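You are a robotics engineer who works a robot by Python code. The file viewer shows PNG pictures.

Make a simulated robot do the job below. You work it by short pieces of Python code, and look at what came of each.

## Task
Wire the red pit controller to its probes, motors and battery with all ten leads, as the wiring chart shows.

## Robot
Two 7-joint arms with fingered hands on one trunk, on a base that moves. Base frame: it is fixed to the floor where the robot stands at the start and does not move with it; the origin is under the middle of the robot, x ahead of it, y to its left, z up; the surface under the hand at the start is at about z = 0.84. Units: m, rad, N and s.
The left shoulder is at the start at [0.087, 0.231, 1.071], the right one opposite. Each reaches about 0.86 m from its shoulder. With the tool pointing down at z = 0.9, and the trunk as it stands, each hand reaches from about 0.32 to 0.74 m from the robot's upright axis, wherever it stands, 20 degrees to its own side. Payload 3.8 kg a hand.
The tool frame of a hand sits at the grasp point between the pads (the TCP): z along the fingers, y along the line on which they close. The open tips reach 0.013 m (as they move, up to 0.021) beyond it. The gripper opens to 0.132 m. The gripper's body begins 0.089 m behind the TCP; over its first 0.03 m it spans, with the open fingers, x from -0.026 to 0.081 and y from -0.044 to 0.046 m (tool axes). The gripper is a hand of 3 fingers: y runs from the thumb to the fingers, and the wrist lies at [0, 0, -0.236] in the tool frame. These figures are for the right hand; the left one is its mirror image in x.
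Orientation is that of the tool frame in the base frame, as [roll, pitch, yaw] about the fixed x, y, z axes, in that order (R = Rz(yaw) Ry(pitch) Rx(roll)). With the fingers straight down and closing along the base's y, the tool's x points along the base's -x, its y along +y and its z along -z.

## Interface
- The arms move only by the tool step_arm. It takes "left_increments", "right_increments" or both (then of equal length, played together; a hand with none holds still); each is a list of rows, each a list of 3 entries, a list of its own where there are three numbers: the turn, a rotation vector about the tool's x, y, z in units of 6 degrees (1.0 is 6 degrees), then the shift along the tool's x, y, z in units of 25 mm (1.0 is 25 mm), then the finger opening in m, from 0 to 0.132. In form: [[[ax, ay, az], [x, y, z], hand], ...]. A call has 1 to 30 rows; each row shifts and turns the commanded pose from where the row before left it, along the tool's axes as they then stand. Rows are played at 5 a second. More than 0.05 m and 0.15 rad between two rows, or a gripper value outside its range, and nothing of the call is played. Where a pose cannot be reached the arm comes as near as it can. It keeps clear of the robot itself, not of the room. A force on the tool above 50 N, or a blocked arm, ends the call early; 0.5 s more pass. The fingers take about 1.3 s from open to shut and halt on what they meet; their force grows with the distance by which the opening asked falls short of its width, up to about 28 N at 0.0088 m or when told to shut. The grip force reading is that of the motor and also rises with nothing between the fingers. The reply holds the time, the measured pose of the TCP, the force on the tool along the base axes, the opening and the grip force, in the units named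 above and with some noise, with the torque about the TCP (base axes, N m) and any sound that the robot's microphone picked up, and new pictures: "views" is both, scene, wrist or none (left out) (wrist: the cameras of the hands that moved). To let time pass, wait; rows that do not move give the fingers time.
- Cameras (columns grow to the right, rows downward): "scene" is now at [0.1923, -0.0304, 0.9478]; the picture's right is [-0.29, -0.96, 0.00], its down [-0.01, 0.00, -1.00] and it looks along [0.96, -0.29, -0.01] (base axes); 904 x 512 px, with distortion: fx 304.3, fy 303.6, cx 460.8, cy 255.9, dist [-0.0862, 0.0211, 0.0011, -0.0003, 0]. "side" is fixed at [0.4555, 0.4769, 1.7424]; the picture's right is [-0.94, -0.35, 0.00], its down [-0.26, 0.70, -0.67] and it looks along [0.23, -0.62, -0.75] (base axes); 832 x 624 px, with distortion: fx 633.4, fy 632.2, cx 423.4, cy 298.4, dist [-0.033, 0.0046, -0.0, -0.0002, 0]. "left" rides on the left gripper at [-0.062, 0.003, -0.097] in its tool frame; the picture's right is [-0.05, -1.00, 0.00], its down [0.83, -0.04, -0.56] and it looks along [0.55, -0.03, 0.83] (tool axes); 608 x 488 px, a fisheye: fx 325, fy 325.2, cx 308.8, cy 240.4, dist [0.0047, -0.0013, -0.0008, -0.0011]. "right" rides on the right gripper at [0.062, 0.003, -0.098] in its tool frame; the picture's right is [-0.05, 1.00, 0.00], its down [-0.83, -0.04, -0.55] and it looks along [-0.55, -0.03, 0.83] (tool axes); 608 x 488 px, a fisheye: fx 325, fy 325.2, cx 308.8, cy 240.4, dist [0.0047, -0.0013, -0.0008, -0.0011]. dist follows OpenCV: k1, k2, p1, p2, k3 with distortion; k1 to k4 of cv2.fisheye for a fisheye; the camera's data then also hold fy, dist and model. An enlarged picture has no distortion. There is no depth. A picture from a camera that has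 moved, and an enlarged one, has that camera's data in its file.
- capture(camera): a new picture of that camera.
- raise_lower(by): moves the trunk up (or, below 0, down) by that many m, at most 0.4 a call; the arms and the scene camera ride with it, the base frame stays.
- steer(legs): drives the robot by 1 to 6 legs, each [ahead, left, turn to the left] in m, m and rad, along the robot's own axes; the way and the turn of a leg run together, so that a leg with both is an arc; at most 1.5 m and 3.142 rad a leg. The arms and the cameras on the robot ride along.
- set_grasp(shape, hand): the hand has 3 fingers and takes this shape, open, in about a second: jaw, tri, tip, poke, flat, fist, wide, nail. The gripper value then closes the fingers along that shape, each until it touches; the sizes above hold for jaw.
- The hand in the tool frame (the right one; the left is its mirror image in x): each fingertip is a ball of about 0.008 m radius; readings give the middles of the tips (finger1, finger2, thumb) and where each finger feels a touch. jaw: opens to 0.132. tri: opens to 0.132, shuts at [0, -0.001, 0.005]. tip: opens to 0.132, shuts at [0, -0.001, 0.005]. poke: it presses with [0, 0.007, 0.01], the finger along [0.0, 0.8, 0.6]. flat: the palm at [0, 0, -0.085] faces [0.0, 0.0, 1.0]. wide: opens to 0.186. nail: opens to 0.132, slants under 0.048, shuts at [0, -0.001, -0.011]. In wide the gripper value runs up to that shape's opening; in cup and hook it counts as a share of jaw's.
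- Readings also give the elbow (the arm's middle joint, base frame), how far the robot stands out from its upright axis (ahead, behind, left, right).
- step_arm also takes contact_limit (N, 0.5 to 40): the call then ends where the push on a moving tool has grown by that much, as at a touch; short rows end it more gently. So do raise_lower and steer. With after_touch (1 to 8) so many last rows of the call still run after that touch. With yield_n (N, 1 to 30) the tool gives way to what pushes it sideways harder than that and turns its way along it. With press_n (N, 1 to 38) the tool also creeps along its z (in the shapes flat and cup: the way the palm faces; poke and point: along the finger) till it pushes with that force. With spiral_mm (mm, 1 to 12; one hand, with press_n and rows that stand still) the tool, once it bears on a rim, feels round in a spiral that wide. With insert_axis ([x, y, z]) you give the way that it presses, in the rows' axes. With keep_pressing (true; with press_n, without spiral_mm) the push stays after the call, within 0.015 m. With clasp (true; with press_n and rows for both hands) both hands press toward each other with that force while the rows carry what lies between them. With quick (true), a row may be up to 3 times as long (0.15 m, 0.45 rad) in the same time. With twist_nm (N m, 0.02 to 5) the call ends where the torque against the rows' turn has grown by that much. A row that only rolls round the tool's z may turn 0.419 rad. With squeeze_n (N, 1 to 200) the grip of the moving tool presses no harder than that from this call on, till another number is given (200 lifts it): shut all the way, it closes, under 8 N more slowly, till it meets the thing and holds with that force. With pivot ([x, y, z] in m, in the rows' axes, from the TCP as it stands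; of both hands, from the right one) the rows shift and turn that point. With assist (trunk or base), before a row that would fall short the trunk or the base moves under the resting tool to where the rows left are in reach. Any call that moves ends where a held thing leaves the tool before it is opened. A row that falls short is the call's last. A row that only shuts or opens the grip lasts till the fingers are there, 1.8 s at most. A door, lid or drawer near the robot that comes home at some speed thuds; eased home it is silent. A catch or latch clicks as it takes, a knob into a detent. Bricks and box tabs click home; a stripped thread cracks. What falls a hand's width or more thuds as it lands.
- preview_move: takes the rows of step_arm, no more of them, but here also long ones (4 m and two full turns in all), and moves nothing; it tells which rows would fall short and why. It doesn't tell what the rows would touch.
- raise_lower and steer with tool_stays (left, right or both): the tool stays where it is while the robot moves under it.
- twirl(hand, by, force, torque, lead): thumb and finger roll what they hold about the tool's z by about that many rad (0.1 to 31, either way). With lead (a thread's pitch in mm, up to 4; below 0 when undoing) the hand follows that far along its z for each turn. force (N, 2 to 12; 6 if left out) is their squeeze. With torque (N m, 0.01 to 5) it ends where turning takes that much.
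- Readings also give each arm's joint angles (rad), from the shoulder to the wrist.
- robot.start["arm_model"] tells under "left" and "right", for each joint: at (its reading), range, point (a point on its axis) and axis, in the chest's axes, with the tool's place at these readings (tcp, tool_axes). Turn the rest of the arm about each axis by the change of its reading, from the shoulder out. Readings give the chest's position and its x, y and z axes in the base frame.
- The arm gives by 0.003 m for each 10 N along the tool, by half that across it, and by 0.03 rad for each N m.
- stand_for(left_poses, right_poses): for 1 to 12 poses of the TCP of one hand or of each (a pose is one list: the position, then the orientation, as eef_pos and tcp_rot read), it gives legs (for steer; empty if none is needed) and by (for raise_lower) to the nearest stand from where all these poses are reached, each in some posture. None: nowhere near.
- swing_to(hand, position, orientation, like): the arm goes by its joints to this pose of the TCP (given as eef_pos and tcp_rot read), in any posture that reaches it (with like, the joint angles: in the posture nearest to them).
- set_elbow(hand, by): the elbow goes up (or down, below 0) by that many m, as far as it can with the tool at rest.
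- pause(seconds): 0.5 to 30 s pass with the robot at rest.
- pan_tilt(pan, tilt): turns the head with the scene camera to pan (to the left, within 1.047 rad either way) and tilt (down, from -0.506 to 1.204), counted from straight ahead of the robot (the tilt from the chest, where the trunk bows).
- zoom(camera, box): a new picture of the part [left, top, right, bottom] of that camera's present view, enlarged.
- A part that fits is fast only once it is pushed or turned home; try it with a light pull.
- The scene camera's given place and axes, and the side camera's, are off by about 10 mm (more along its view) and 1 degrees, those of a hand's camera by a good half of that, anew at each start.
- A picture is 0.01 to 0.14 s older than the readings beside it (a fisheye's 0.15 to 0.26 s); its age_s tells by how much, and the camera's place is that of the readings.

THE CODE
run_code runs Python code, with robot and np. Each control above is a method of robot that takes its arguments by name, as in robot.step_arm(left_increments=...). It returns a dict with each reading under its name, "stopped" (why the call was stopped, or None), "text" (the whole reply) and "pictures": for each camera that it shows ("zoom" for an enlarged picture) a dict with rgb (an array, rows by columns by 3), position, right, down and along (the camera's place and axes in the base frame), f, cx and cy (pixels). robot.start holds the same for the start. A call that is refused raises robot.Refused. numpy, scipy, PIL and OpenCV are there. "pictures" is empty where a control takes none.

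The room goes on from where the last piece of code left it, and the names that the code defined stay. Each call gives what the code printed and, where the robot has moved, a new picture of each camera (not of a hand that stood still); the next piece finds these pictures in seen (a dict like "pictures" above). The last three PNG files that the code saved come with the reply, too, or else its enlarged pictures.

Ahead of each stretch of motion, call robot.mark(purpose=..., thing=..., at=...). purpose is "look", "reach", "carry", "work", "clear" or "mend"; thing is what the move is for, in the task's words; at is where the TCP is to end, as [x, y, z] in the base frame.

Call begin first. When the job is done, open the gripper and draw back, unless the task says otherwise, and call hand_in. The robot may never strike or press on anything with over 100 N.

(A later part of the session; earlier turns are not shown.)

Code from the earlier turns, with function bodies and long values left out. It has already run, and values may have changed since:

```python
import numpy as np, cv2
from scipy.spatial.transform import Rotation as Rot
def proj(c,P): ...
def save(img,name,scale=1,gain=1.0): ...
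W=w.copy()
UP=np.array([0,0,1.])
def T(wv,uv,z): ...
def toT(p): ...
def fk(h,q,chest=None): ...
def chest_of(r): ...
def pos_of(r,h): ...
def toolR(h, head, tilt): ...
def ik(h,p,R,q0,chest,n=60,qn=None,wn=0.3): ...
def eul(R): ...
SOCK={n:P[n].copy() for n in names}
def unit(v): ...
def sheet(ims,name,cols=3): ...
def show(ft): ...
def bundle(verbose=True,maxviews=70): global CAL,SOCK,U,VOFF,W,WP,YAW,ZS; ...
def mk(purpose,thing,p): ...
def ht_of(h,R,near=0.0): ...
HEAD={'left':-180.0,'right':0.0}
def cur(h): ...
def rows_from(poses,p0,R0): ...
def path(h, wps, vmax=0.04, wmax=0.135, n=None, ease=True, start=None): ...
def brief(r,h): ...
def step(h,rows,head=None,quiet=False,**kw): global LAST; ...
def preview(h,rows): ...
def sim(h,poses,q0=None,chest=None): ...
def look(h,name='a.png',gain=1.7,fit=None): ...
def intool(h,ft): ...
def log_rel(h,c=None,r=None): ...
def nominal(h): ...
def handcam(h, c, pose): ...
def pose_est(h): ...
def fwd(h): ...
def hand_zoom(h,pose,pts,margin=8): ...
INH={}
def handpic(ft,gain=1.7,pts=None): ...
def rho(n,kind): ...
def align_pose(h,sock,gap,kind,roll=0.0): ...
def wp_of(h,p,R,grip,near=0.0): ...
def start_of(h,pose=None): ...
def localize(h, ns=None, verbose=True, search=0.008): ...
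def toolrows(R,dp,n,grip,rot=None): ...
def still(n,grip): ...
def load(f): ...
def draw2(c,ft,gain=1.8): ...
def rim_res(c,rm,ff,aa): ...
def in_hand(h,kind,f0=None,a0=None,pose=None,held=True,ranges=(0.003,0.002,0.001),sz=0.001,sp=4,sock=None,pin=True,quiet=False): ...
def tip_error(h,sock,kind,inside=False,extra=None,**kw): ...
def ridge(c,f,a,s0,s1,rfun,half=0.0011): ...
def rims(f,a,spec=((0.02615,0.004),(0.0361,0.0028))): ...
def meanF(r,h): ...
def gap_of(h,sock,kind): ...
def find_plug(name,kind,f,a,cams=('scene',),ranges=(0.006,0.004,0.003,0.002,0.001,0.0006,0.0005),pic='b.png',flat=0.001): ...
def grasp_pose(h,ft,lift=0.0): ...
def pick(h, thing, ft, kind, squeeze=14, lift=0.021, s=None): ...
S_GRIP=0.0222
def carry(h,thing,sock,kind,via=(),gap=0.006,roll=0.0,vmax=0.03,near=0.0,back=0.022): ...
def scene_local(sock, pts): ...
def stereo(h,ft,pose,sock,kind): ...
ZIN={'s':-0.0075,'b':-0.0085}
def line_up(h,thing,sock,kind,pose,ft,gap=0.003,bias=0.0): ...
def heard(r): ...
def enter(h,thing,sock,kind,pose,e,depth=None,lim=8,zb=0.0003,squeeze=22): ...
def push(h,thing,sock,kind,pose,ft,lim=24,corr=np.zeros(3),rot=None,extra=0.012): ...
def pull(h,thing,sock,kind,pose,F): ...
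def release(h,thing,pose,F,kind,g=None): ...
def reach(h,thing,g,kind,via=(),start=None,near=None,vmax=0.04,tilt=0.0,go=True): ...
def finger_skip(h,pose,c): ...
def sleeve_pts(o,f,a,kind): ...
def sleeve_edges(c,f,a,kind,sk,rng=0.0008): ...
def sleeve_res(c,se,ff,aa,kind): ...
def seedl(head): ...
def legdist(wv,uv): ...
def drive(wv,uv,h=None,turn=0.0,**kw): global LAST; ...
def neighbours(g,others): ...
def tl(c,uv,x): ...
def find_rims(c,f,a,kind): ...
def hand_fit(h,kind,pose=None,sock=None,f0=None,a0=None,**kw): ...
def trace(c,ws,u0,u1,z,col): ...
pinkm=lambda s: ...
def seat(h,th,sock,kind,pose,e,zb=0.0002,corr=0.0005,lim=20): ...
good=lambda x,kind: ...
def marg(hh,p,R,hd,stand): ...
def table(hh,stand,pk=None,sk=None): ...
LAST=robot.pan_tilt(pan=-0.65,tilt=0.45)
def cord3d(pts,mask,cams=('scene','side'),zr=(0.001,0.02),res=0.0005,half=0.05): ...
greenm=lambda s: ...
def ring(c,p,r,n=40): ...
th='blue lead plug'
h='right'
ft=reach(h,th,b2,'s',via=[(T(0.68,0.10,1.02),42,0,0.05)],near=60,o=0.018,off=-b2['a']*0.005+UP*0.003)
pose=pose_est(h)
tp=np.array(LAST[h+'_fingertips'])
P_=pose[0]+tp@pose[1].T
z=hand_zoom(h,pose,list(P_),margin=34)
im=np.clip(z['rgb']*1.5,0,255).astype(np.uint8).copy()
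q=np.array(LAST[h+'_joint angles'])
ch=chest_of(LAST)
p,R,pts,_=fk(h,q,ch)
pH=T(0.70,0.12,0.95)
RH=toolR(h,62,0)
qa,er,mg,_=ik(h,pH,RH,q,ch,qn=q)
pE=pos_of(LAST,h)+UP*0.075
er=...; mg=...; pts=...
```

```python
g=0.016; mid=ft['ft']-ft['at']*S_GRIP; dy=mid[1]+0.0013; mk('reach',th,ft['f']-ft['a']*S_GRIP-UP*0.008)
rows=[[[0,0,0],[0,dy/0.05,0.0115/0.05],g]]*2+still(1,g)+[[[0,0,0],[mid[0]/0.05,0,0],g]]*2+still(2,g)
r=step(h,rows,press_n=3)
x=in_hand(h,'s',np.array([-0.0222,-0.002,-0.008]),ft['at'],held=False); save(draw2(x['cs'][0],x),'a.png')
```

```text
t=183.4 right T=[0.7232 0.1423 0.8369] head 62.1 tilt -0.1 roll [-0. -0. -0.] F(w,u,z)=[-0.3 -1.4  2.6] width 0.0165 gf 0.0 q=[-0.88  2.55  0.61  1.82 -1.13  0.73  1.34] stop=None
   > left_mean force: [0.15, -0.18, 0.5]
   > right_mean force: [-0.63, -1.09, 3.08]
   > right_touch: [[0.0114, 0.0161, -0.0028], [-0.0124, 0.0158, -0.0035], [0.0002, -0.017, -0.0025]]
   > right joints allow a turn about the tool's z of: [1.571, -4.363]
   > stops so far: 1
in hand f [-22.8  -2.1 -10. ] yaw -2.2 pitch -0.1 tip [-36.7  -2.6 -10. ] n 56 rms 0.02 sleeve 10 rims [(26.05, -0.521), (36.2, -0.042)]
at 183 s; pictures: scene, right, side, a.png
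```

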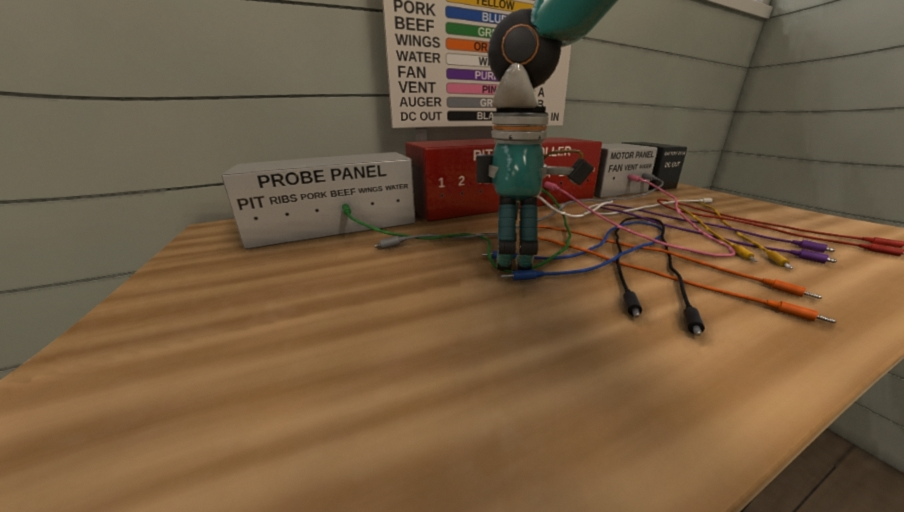

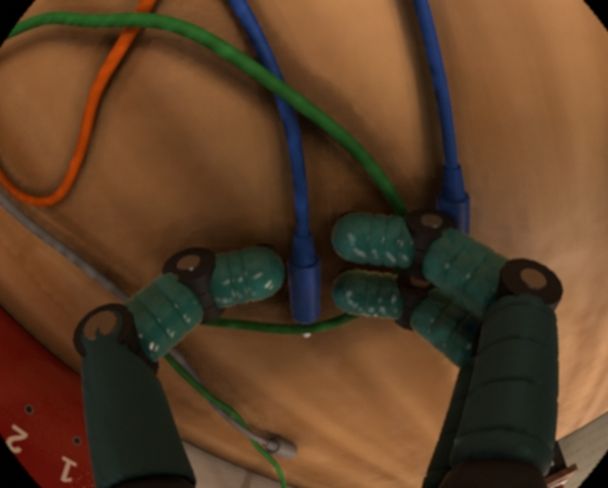

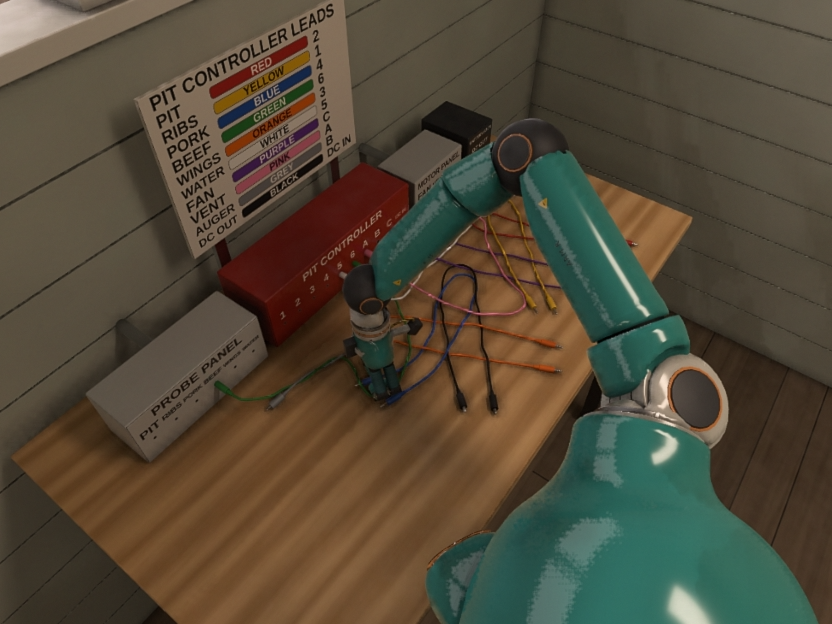

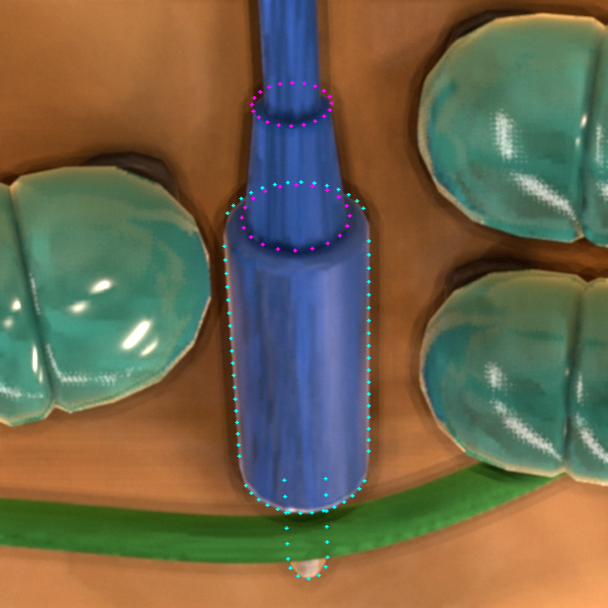

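```python
Z0=dict(ZIN)
for zz,sz in((-0.0084,0.0001),(-0.0084,0.02)):
    ZIN['s']=zz
    for k in range(2): x=in_hand(h,'s',x['ft'],x['at'],held=True,sz=sz,sp=0.3)
ZIN.update(Z0)
r=step(h,still(4,0),press_n=3,squeeze_n=12,quiet=True)
if r[h+'_gripper_force']<0.7*12: r=step(h,still(2,0),press_n=3,quiet=True)
brief(r,h); x=in_hand(h,'s',x['ft'],x['at'])
if r[h+'_gripper_force']>8:
    pose=pose_est(h); mk('carry',th,pose[0]+UP*0.021); a=x['a']
    r=step(h,toolrows(pose[1],UP*0.005-a*0.003,1,0)+toolrows(pose[1],UP*0.016-a*0.016,2,0)); log_rel(h)
    x=in_hand(h,'s',x['ft'],x['at']); INH[h]=(x['ft'],x['at'])
save(draw2(x['cs'][0],x),'a.png')
```

```text
in hand f [-24.   -2.2  -8.7] yaw -2.3 pitch 0.6 tip [-37.9  -2.8  -8.9] n 56 rms 0.08 sleeve 10 rims [(26.0, -0.515), (36.3, -0.043)]
in hand f [-24.1  -2.2  -8.8] yaw -2.2 pitch 0.9 tip [-38.   -2.7  -9.1] n 56 rms 0.08 sleeve 10 rims [(26.05, -0.512), (36.25, -0.041)]
in hand f [-23.3  -2.1  -9.8] yaw -2.2 pitch 0.5 tip [-37.1  -2.7  -9.9] n 55 rms 0.04 sleeve 10 rims [(26.05, -0.537), (36.2, -0.043)]
in hand f [-23.1  -2.1  -9.8] yaw -2.2 pitch 0.2 tip [-37.   -2.7  -9.9] n 55 rms 0.02 sleeve 10 rims [(26.05, -0.471), (36.15, -0.038)]
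t=184.7 right T=[0.723  0.143  0.8372] head 62.1 tilt -0.1 roll [-0. -0. -0.] F(w,u,z)=[-0.2 -0.2  0.8] width 0.0051 gf 12.7 q=[-0.88  2.55  0.61  1.82 -1.13  0.73  1.34] stop=None
   > left_mean force: [0.26, 0.05, 0.17]
   > right_mean force: [-0.99, 0.21, 2.84]
   > right_touch: [[0.0103, 0.0028, -0.0091], [-0.011, 0.005, -0.0088], [0.0, -0.0053, -0.0099]]
   > right joints allow a turn about the tool's z of: [1.571, -4.363]
   > stops so far: 1
in hand f [-23.2  -1.2  -8.9] yaw -3.0 pitch 0.0 tip [-37.1  -2.   -8.9] n 26 rms 0.03 sleeve 4 rims [(26.1, -0.555), (36.15, -0.037)]
t=185.9 right T=[0.7136 0.1264 0.8573] head 62.1 tilt -0.2 roll [ 0. -0.  0.] F(w,u,z)=[-0.5 -0.3  0.1] width 0.0041 gf 12.4 q=[-0.84  2.43  0.64  1.88 -1.2   0.81  1.35] stop=None
   > right_touch: [[0.0113, 0.0035, -0.0091], [-0.0109, 0.0044, -0.0085], [0.0002, -0.0052, -0.0094]]
   > right joints allow a turn about the tool's z of: [1.745, -4.363]
   > stops so far: 1
in hand f [-24.1  -1.3  -7.5] yaw -3.0 pitch -0.2 tip [-38.   -2.   -7.5] n 26 rms 0.03 sleeve 5 rims [(26.05, -0.516), (36.15, -0.032)]
at 186 s; pictures: scene, right, side, a.png
```

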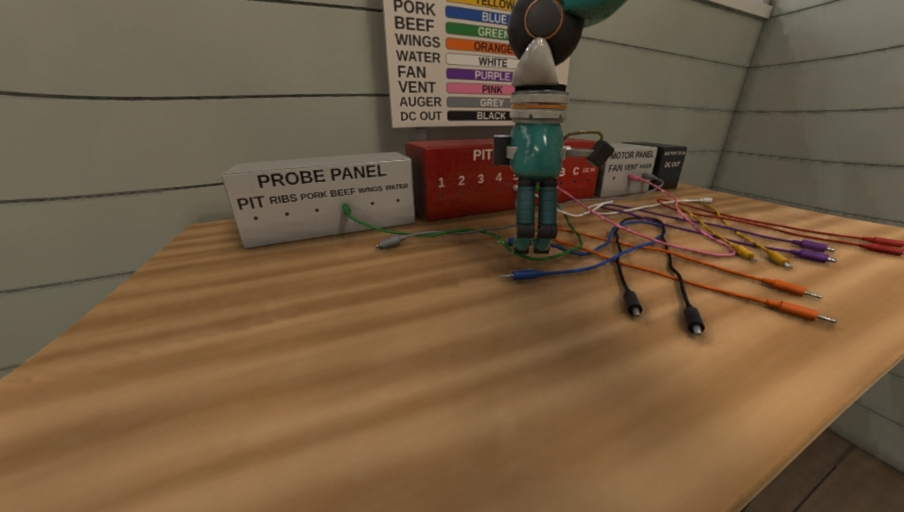

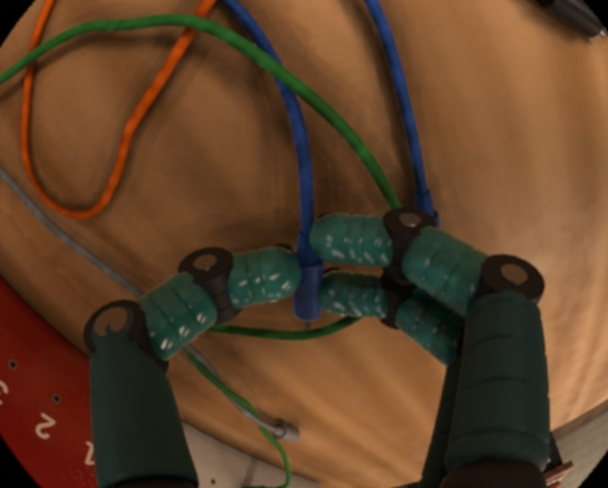

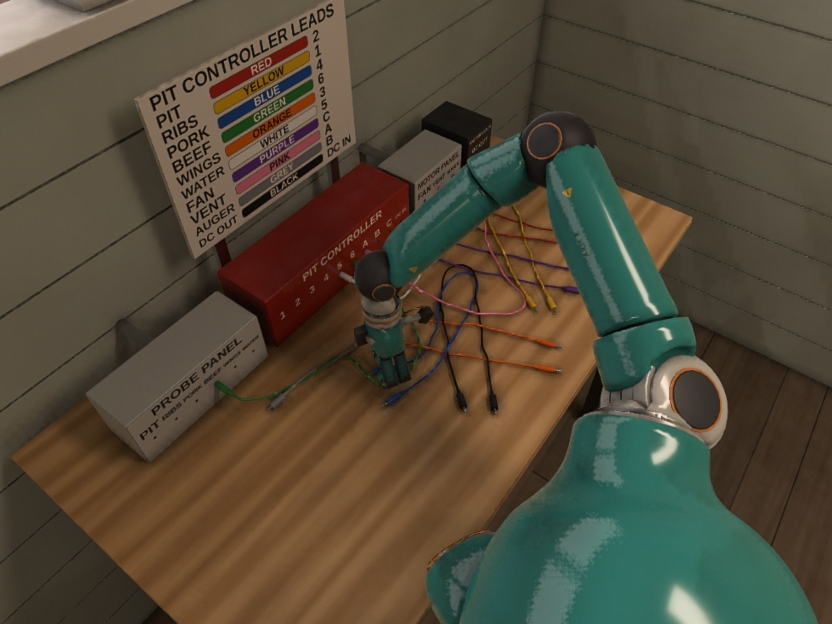

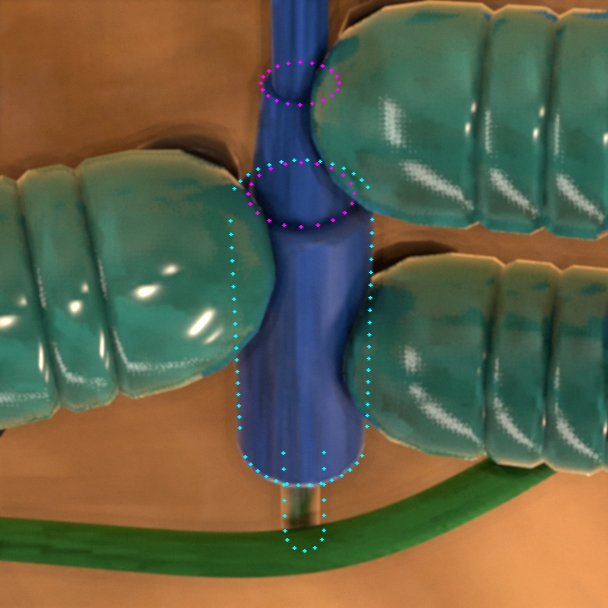

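```python
mk('carry',th+' to 4',SOCK['4']-W*0.04)
rows,ps,he=path(h,[(T(0.703,0.108,0.868),60,0,0),(T(0.70,0.10,0.935),52,0,0)],vmax=0.03,start=start_of(h)); print(preview(h,rows)[:40])
r=step(h,rows,head=he)
qa=np.array(LAST[h+'_joint angles']); ch=chest_of(LAST); pE=T(0.775,0.075,0.935); RH=toolR(h,20,0)
seed=[1.8,1.3,-1.7,1.7,-1.3,1.2,1.8]; qb,er,mg,el=ik(h,pE,RH,seed,ch,qn=np.array(seed)); print(np.round(qb,2),round(er,4),round(mg,2),toT(el))
for t in np.linspace(0,1,9):
    pp,RR,pts,_=fk(h,qa+(qb-qa)*t,ch); print('   ',np.round(toT(pp),3),np.round(toT(RR[:,2]),2),np.round(toT(pts[3]),2))
```

```text
every row is in reach
right fingertips a
t=187.4 right T=[0.7008 0.0996 0.9355] head 51.9 tilt -0.2 roll [-0. -0. -0.] F(w,u,z)=[-0.4  0.4  0.1] width 0.0040 gf 12.0 q=[-0.55  2.23  0.58  1.96 -1.18  1.08  1.48] stop=None
   > right_touch: [[0.0102, 0.0026, -0.009], [-0.0111, 0.0047, -0.0096], [0.0002, -0.0047, -0.0104]]
   > right joints allow a turn about the tool's z of: [1.745, -4.538]
   > stops so far: 1
[ 1.83  1.62 -1.72  1.76 -1.34  1.29  1.92] 0.0 0.72 [ 0.5361 -0.0876  1.2485]
    [0.7   0.101 0.937] [-0. -0. -1.] [ 0.5  -0.07  1.31]
    [0.716 0.051 0.956] [ 0.06 -0.02 -1.  ] [ 0.47 -0.09  1.31]
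    [0.722 0.016 0.962] [ 0.08 -0.   -1.  ] [ 0.45 -0.11  1.29]
    [ 0.726 -0.     0.955] [ 0.09  0.04 -1.  ] [ 0.44 -0.13  1.27]
    [0.731 0.001 0.942] [ 0.08  0.08 -0.99] [ 0.45 -0.13  1.25]
    [0.739 0.017 0.928] [ 0.05  0.11 -0.99] [ 0.46 -0.13  1.23]
    [0.749 0.04  0.92 ] [ 0.02  0.12 -0.99] [ 0.49 -0.12  1.23]
    [0.761 0.062 0.921] [-0.    0.08 -1.  ] [ 0.51 -0.11  1.23]
    [0.775 0.075 0.935] [ 0. -0. -1.] [ 0.54 -0.09  1.25]
at 188 s; pictures: scene, right, side
```

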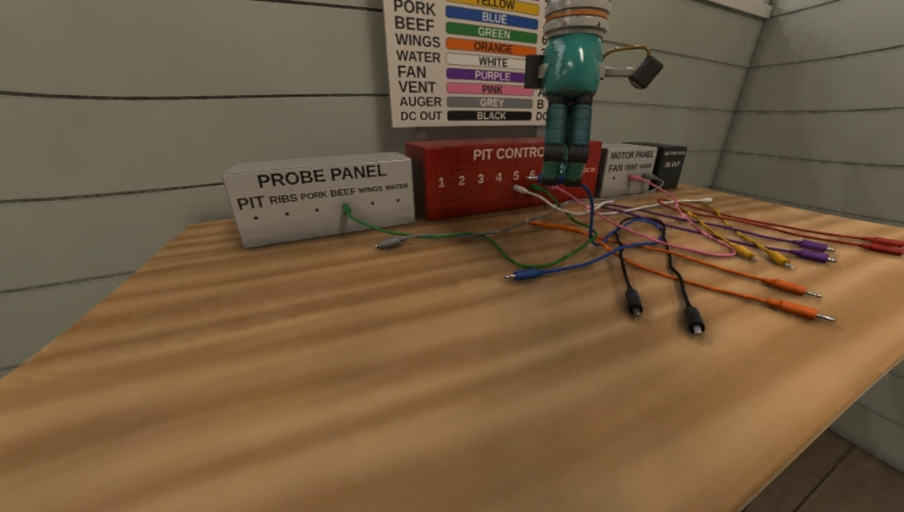

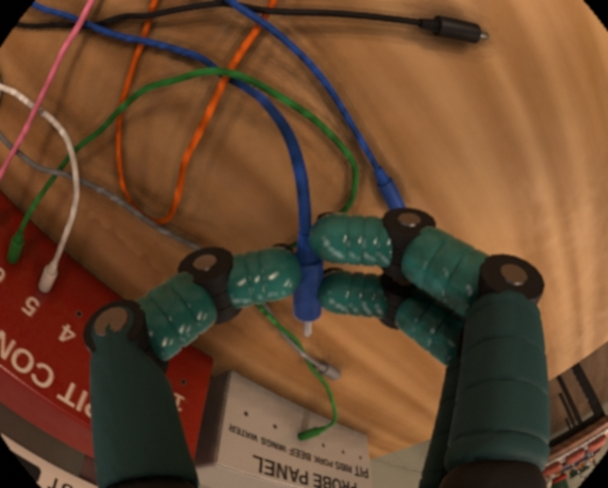

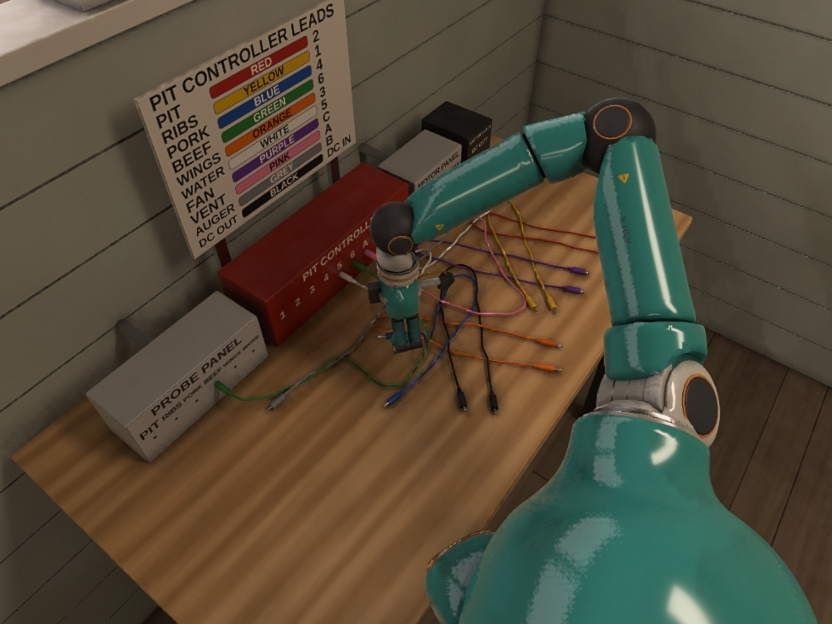

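```python
LAST=robot.swing_to(hand=h,position=[float(v) for v in pE],orientation=[float(v) for v in eul(RH)],like=[float(v) for v in qb]); HEAD[h]=20; brief(LAST,h); log_rel(h)
x=in_hand(h,'s'); INH[h]=(x['ft'],x['at'])
if good(x,'s') and not LAST['stopped']:
    out=carry(h,th,'4','s',via=[],roll=-12,gap=0.007)
    if out: pose,ft,e=out; dv=stereo(h,ft,pose,'4','s')
```

```text
Traceback (most recent call last):
  File "code135", line 1, in <module>
    LAST=robot.swing_to(hand=h,position=[float(v) for v in pE],orientation=[float(v) for v in eul(RH)],like=[float(v) for v in qb]); HEAD[h]=20; brief(LAST,h); log_rel(h)
Refused: it found no way there; nothing moved
at 188 s; pictures: scene, side
```

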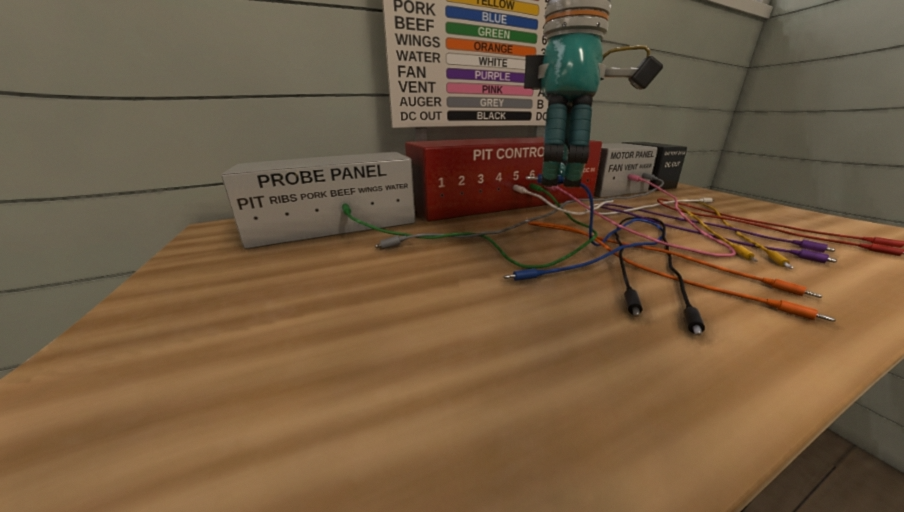

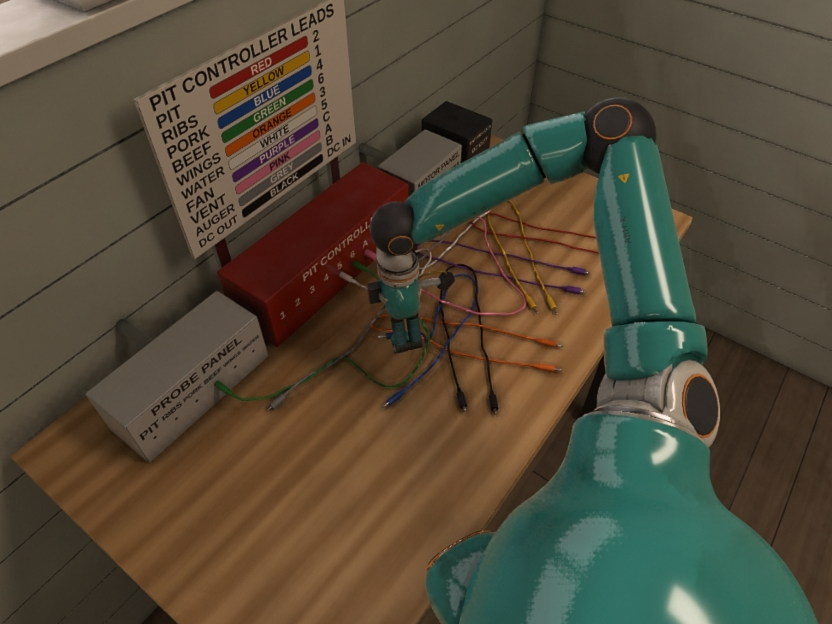

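```python
print(qa,qb,eul(RH),pE)
st=start_of(h); p_,R_=align_pose(h,'4',-0.014,'s',-12); e_=wp_of(h,p_,R_,0.0)
rows,ps,he=path(h,[(p_-W*0.05,)+e_[1:],e_],start=st); print(preview(h,rows).split('\n')[0][:400])
def selfmotion(q,ch,n=22,stp=0.15):
    p,R,pts,_=fk(h,q,ch); out=[]; qq=q.copy(); prev=None
    for i in range(n):
        pp,RR,pts,axs=fk(h,qq,ch); J=np.vstack([np.cross(axs,pp-pts).T,axs.T]); n_=np.linalg.svd(J)[2][-1]
        if prev is None: n_*=-np.sign(fk(h,qq+n_*0.01,ch)[2][3][2]-pts[3][2])
        else: n_*=np.sign(n_@prev)
        prev=n_; qq=qq+n_*stp
        for _ in range(3):
            pp,RR,pts,axs=fk(h,qq,ch); J=np.vstack([np.cross(axs,pp-pts).T,axs.T]); qq=qq+np.linalg.pinv(J)@np.concatenate([p-pp,Rot.from_matrix(R@RR.T).as_rotvec()])
        out.append((qq.copy(),toT(pts[3])))
    return out
for P_ in [(0.70,0.10,0.935),(0.70,0.04,0.935),(0.68,0.02,0.935),(0.66,0.0,0.935),(0.70,-0.03,0.935)]:
    q_,er,mg,el=ik(h,T(*P_),toolR(h,40,0),qa,ch,qn=qa); print(P_,np.round(q_,2),np.round(toT(el),3))
    for qq,el in selfmotion(q_,ch)[3::4]: print('     ',np.round(qq,2),np.round(el,3))
```

```text
[-0.545  2.227  0.579  1.963 -1.178  1.079  1.477] [ 1.8313  1.6227 -1.7235  1.7606 -1.3371  1.2856  1.9193] [np.float64(3.1415926535897927), np.float64(0.0), np.float64(-3.0810665816461626)] [ 0.7643 -0.1486  0.935 ]
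right hand would fall short: row 9, 10 (row 9: joint 1, 2 at its end (1 is at the shoulder); short by 0.03 m and 0.0 rad; another posture of the arm reaches the last pose; with assist the robot looks for a place from which the rows are in reach)
(0.7, 0.1, 0.935) [-0.53  2.23  0.56  1.97 -1.18  1.06  1.68] [ 0.497 -0.073  1.306]
      [-0.89  2.14  0.99  1.95 -1.29  1.19  1.73] [ 0.495 -0.092  1.274]
      [-1.29  2.11  1.42  1.94 -1.38  1.28  1.75] [ 0.494 -0.102  1.252]
      [-1.68  2.11  1.86  1.94 -1.45  1.35  1.76] [ 0.494 -0.108  1.232]
      [-2.07  2.16  2.29  1.96 -1.53  1.45  1.77] [ 0.493 -0.113  1.206]
      [-2.41  2.29  2.72  1.97 -1.64  1.62  1.77] [ 0.491 -0.114  1.159]
(0.7, 0.04, 0.935) [-0.5   2.04  0.55  1.92 -1.26  1.19  1.55] [ 0.465 -0.114  1.274]
      [-0.9   2.    0.98  1.9  -1.32  1.24  1.57] [ 0.464 -0.12   1.261]
      [-1.32  1.99  1.41  1.89 -1.36  1.27  1.57] [ 0.463 -0.123  1.253]
      [-1.74  1.99  1.84  1.89 -1.41  1.3   1.58] [ 0.462 -0.125  1.246]
      [-2.15  2.01  2.27  1.91 -1.45  1.34  1.59] [ 0.461 -0.128  1.237]
      [-2.55  2.06  2.7   1.93 -1.51  1.41  1.59] [ 0.46  -0.132  1.218]
(0.68, 0.02, 0.935) [-0.53  1.89  0.64  1.98 -1.35  1.3   1.55] [ 0.438 -0.139  1.246]
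      [-0.09  1.82  0.26  2.   -1.4   1.38  1.57] [ 0.437 -0.147  1.223]
      [ 0.19  1.51  0.21  2.02 -1.58  1.71  1.6 ] [ 0.441 -0.155  1.13 ]
      [ 0.35  1.16  0.32  2.03 -1.81  2.09  1.55] [ 0.459 -0.122  1.029]
      [ 0.5   0.86  0.46  2.04 -2.1   2.42  1.39] [ 0.486 -0.06   0.958]
      [ 0.63  0.65  0.57  2.05 -2.49  2.62  1.09] [0.511 0.002 0.925]
(0.66, 0.0, 0.935) [-0.6   1.76  0.75  2.02 -1.42  1.38  1.53] [ 0.41  -0.156  1.223]
      [-0.16  1.61  0.46  2.05 -1.51  1.58  1.55] [ 0.41  -0.165  1.168]
      [ 0.14  1.3   0.41  2.06 -1.69  1.93  1.54] [ 0.423 -0.151  1.07 ]
      [ 0.35  0.99  0.49  2.08 -1.94  2.3   1.44] [ 0.451 -0.1    0.982]
      [ 0.52  0.74  0.6   2.09 -2.28  2.57  1.19] [ 0.484 -0.035  0.932]
      [ 0.64  0.58  0.69  2.09 -2.69  2.7   0.85] [0.509 0.017 0.914]
(0.7, -0.03, 0.935) [-0.56  1.86  0.64  1.82 -1.34  1.32  1.37] [ 0.432 -0.144  1.24 ]
      [-0.12  1.75  0.3   1.85 -1.42  1.44  1.4 ] [ 0.43  -0.154  1.205]
      [ 0.16  1.44  0.3   1.86 -1.65  1.78  1.41] [ 0.435 -0.155  1.111]
      [ 0.35  1.13  0.41  1.88 -1.92  2.14  1.33] [ 0.458 -0.119  1.02 ]
      [ 0.52  0.86  0.55  1.89 -2.26  2.42  1.13] [ 0.489 -0.061  0.961]
      [ 0.66  0.68  0.67  1.89 -2.67  2.57  0.81] [ 0.518 -0.005  0.935]
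at 188 s; pictures: scene, side
```

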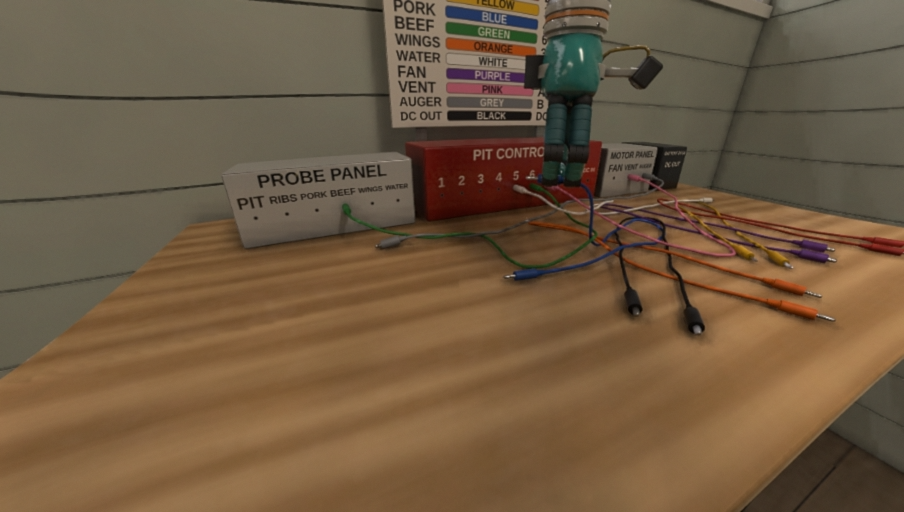

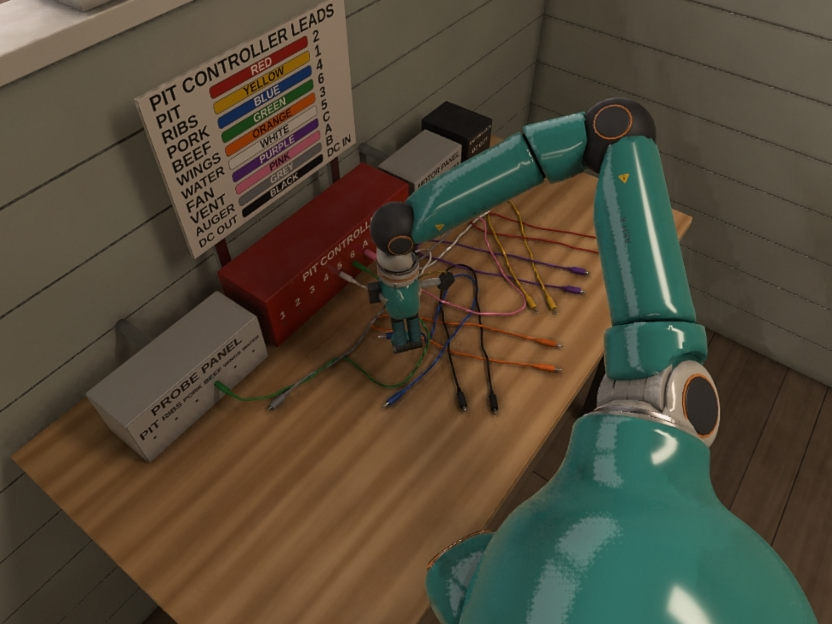

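```python
done=False
for P_,hd_,seed in [((0.76,0.05,0.945),25,[1.3,1.4,-1.1,1.7,-1.4,1.4,1.8]),((0.76,0.05,0.945),25,[0.8,1.2,-0.5,1.7,-1.5,1.7,1.8]),((0.74,0.03,0.96),35,[1.0,1.5,-0.8,1.8,-1.4,1.5,1.6])]:
    pE=T(*P_); RH=toolR(h,hd_,0); qb,er,mg,el=ik(h,pE,RH,seed,ch,qn=np.array(seed))
    tr_=np.array([toT(fk(h,qa+(qb-qa)*t,ch)[0]) for t in np.linspace(0,1,9)]); print(np.round(qb,2),round(er,4),round(mg,2),tr_.min(0),tr_.max(0))
    try:
        LAST=robot.swing_to(hand=h,position=[float(v) for v in pE],orientation=[float(v) for v in eul(RH)],like=[float(v) for v in qb]); HEAD[h]=hd_; brief(LAST,h); done=True; break
    except robot.Refused as ex: print('refused',ex)
```

```text
[ 1.3   1.69 -1.08  1.79 -1.41  1.44  1.82] 0.0 0.57 [ 0.7004 -0.0033  0.9369] [0.76   0.1007 0.9689]
refused it found no way there; nothing moved
[ 0.81  1.49 -0.37  1.77 -1.59  1.7   1.83] 0.0 0.3 [ 0.7004 -0.0054  0.9369] [0.76   0.1007 0.9744]
refused it found no way there; nothing moved
[ 1.01  1.75 -0.74  1.84 -1.39  1.48  1.61] 0.0 0.52 [0.7004 0.0001 0.9369] [0.74   0.1007 0.9744]
refused it found no way there; nothing moved
at 188 s; pictures: scene, side
```

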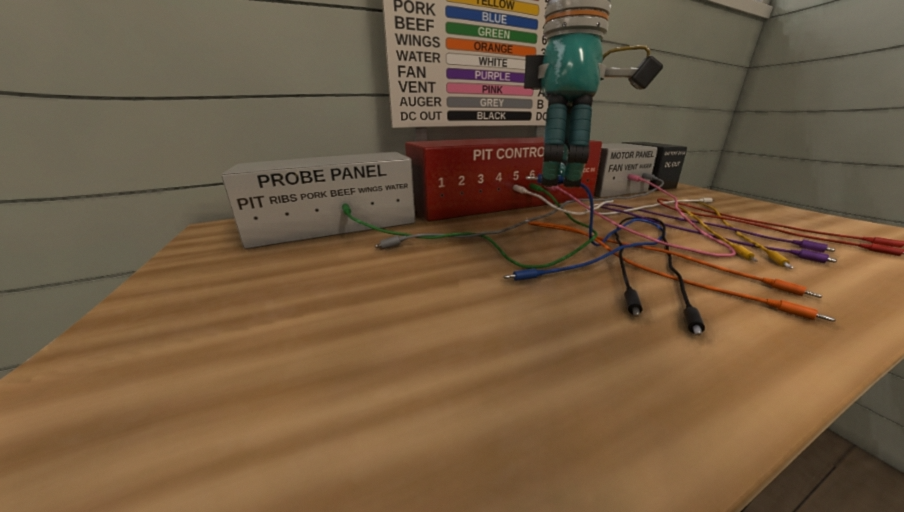

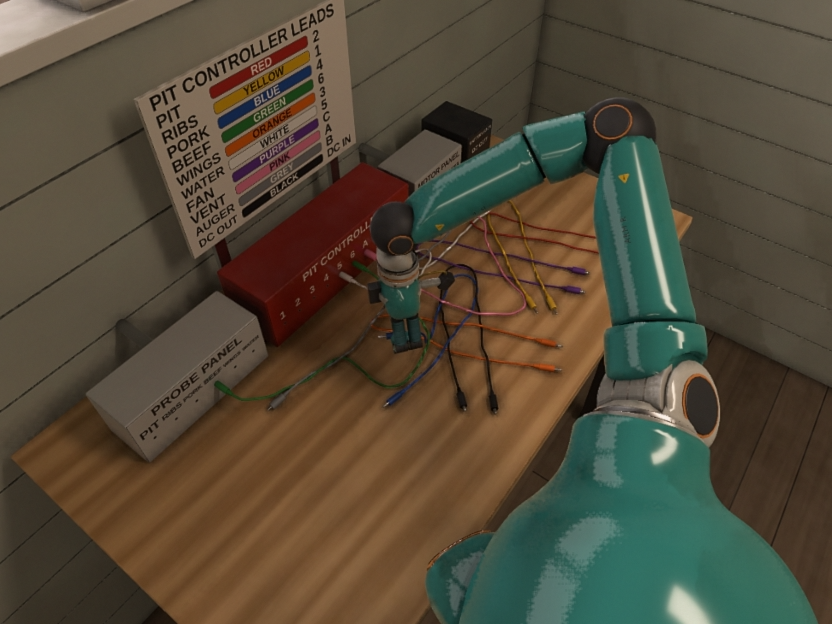

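```python
st=start_of(h)
for vias in [[(0.72,0.02,0.93)],[(0.70,0.02,0.94),(0.76,-0.01,0.93)],[(0.68,0.02,0.93),(0.73,-0.03,0.92)],[(0.67,0.0,0.93),(0.73,-0.06,0.91)],[(0.66,0.0,0.9),(0.73,-0.08,0.89)],[(0.70,0.02,1.0),(0.76,0.0,1.0)]]:
    wp=[(T(*v),40-12*i,0,0) for i,v in enumerate(vias)]
    rows,ps,he=path(h,wp+[(p_-W*0.05,)+e_[1:],e_],start=st,vmax=0.03); print(vias,len(rows),preview(h,rows).split('\n')[0][:150])
```

```text
[(0.72, 0.02, 0.93)] 12 right hand would fall short: row 10, 11, 12 (row 10: joint 1, 2 at its end (1 is at the shoulder); short by 0.006 m and 0.0 rad; another posture of th
[(0.7, 0.02, 0.94), (0.76, -0.01, 0.93)] 12 right hand would fall short: row 10, 11, 12 (row 10: joint 1, 2 at its end (1 is at the shoulder); short by 0.003 m and 0.0 rad; another posture of th
[(0.68, 0.02, 0.93), (0.73, -0.03, 0.92)] 13 every row is in reach
[(0.67, 0.0, 0.93), (0.73, -0.06, 0.91)] 15 every row is in reach
[(0.66, 0.0, 0.9), (0.73, -0.08, 0.89)] 17 every row is in reach
[(0.7, 0.02, 1.0), (0.76, 0.0, 1.0)] 14 right hand would fall short: row 13, 14 (row 13: joint 1, 2 at its end (1 is at the shoulder); short by 0.031 m and 0.0 rad; another posture of the ar
at 188 s; pictures: scene, side
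```

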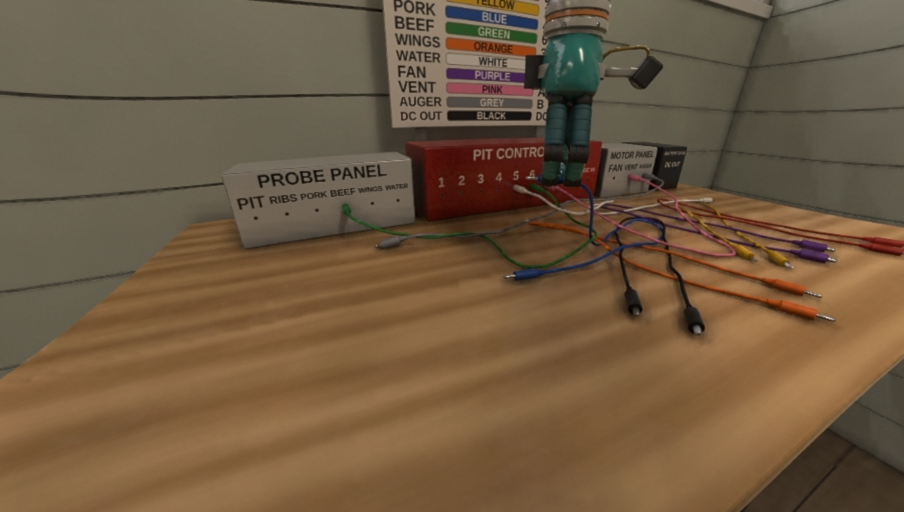

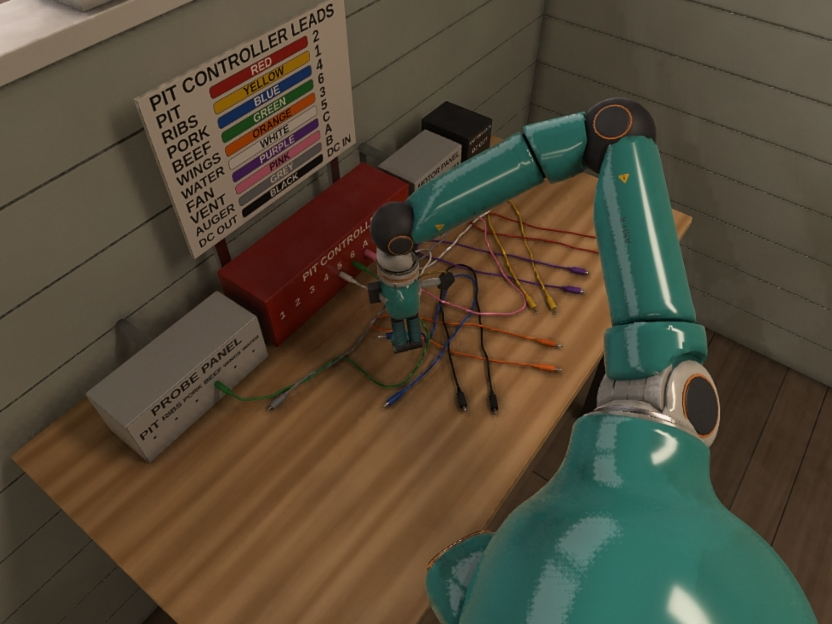

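```python
mk('carry',th+' to 4',SOCK['4']-W*0.04)
rows,ps,he=path(h,[(T(0.68,0.01,0.935),35,0,0)],start=start_of(h),vmax=0.03); r=step(h,rows,head=he); print(toT(np.array(LAST['right_elbow'])))
q=np.array(LAST[h+'_joint angles']); ch=chest_of(LAST); sm=selfmotion(q,ch)
for qq,el in sm[1::3]: print('     ',np.round(qq,2),np.round(el,3))
if sm[8][0][0]>0:
    LAST=robot.set_elbow(hand=h,by=-0.1); brief(LAST,h); print(toT(np.array(LAST['right_elbow'])))
```

```text
t=189.2 right T=[0.6783 0.01   0.9347] head 34.9 tilt 0.3 roll [-0.2  0.   0. ] F(w,u,z)=[0.1 0.3 0.2] width 0.0040 gf 11.9 q=[-0.39  1.83  0.53  1.98 -1.38  1.34  1.62] stop=None
   > right_touch: [[0.0116, 0.0025, -0.0085], [-0.0111, 0.0036, -0.0092], [0.0001, -0.0048, -0.0102]]
   > right joints allow a turn about the tool's z of: [1.396, -4.538]
   > stops so far: 1
[ 0.4308 -0.1463  1.2281]
      [-0.17  1.77  0.36  1.99 -1.41  1.41  1.63] [ 0.43  -0.152  1.213]
      [ 0.09  1.57  0.26  2.01 -1.54  1.64  1.66] [ 0.432 -0.158  1.149]
      [ 0.25  1.31  0.31  2.02 -1.7   1.93  1.64] [ 0.443 -0.144  1.071]
      [ 0.38  1.06  0.4   2.03 -1.89  2.2   1.57] [ 0.462 -0.108  1.003]
      [ 0.5   0.85  0.49  2.03 -2.13  2.43  1.43] [ 0.484 -0.059  0.956]
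      [ 0.6   0.69  0.58  2.04 -2.41  2.59  1.21] [ 0.504 -0.013  0.93 ]
      [ 0.68  0.57  0.65  2.04 -2.73  2.67  0.94] [0.521 0.026 0.918]
t=190.9 right T=[0.6782 0.0102 0.9352] head 34.9 tilt 0.2 roll [-0.2  0.   0. ] F(w,u,z)=[ 0.1 -0.1  0.5] width 0.0040 gf 12.2 q=[ 0.12  1.54  0.26  2.01 -1.56  1.67  1.66] stop=None
   > right_touch: [[0.0115, 0.0041, -0.0095], [-0.0113, 0.0035, -0.0098], [0.0002, -0.0057, -0.0102]]
   > stops so far: 1
[ 0.4298 -0.1569  1.1375]
at 191 s; pictures: scene, right, side
```

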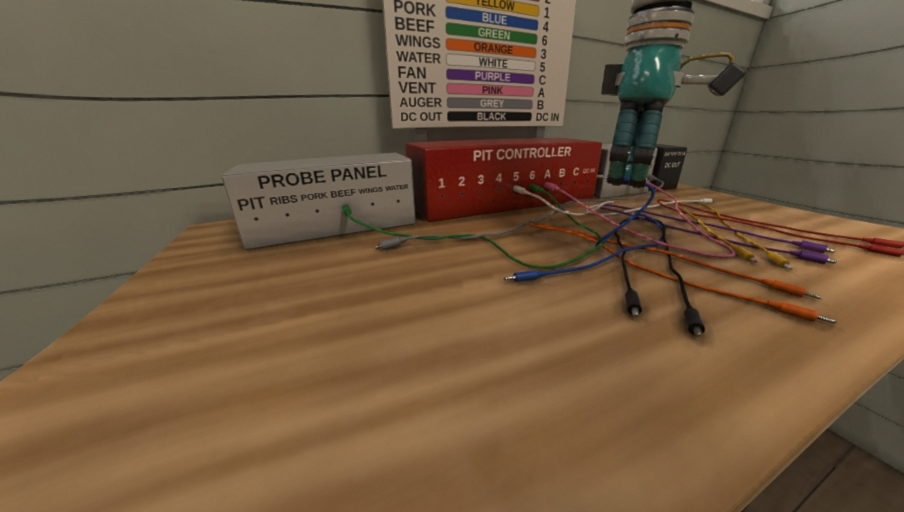

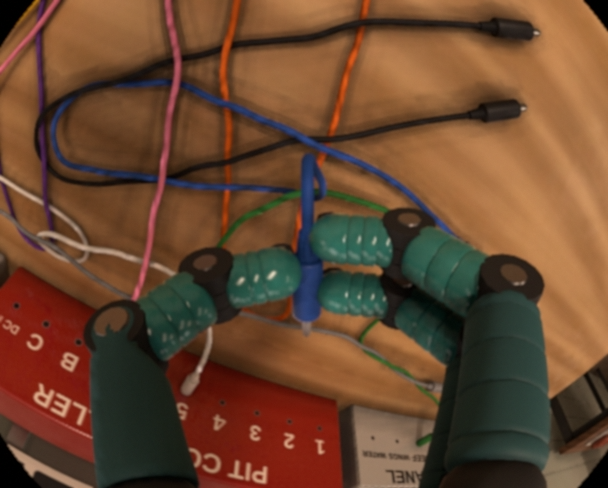

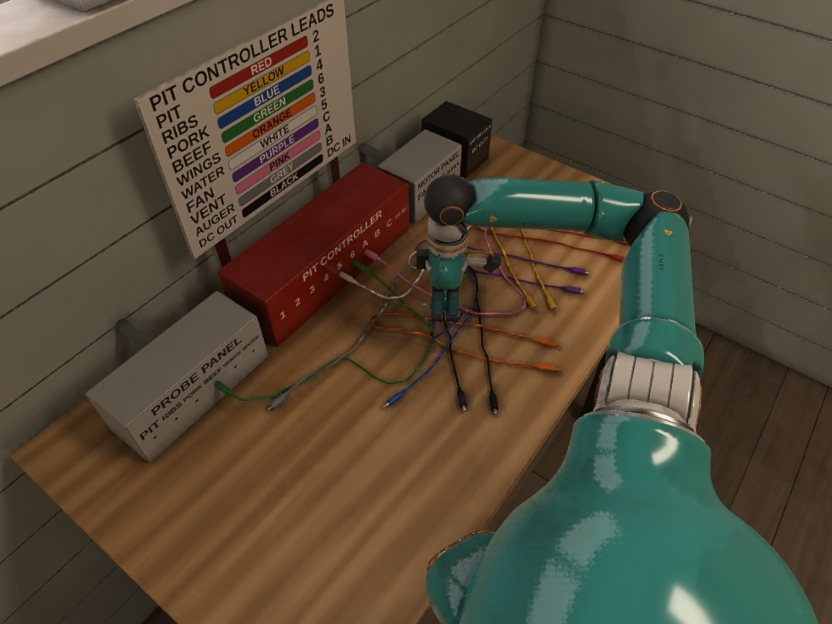

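```python
log_rel(h); x=in_hand(h,'s'); INH[h]=(x['ft'],x['at'])
p_,R_=align_pose(h,'4',0.007,'s',-12.5); e_=wp_of(h,p_,R_,0.0)
out=carry(h,th,'4','s',via=[(T(0.79,0.045,0.915),12,0,0.0,e_[4]*0.8)],roll=-12.5,gap=0.007)
if out: pose,ft,e=out; dv=stereo(h,ft,pose,'4','s')
```

```text
in hand f [-23.7  -1.8  -8.7] yaw -4.0 pitch 1.6 tip [-37.5  -2.8  -9.1] n 29 rms 0.05 sleeve 5 rims [(26.1, -0.48), (36.1, -0.02)]
8 every row is in reach | sim (np.float64(0.0), np.float64(0.27))
t=193.0 right T=[0.8628 0.0511 0.8785] head 3.9 tilt -2.5 roll [12.7 -0.1  0.5] F(w,u,z)=[-0.6 -0.6 -0.6] width 0.0042 gf 12.0 q=[ 1.15  1.12 -0.67  1.26 -2.01  1.8   2.02] stop=None
   > right_touch: [[0.011, 0.0027, -0.0088], [-0.011, 0.0043, -0.0092], [-0.0014, -0.005, -0.0096]]
   > right joints allow a turn about the tool's z of: [1.047, -5.061]
   > stops so far: 1
localize ['3', '4', 'B'] shift [-3.7 -0.9  1. ] res 0.2
in hand f [-24.7  -2.   -7.2] yaw -3.8 pitch 1.7 tip [-38.6  -2.9  -7.6] n 29 rms 0.06 sleeve 4 rims [(26.15, -0.537)]
tip - socket (w,u,z) mm [-8.4 -3.   1. ] face gap 22.3 head -0.1 pitch 0.1
scene off [-0.2 -0.1] depth along the hand camera ray (mm): []
at 193 s; pictures: scene, right, side, a.png, b.png
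```

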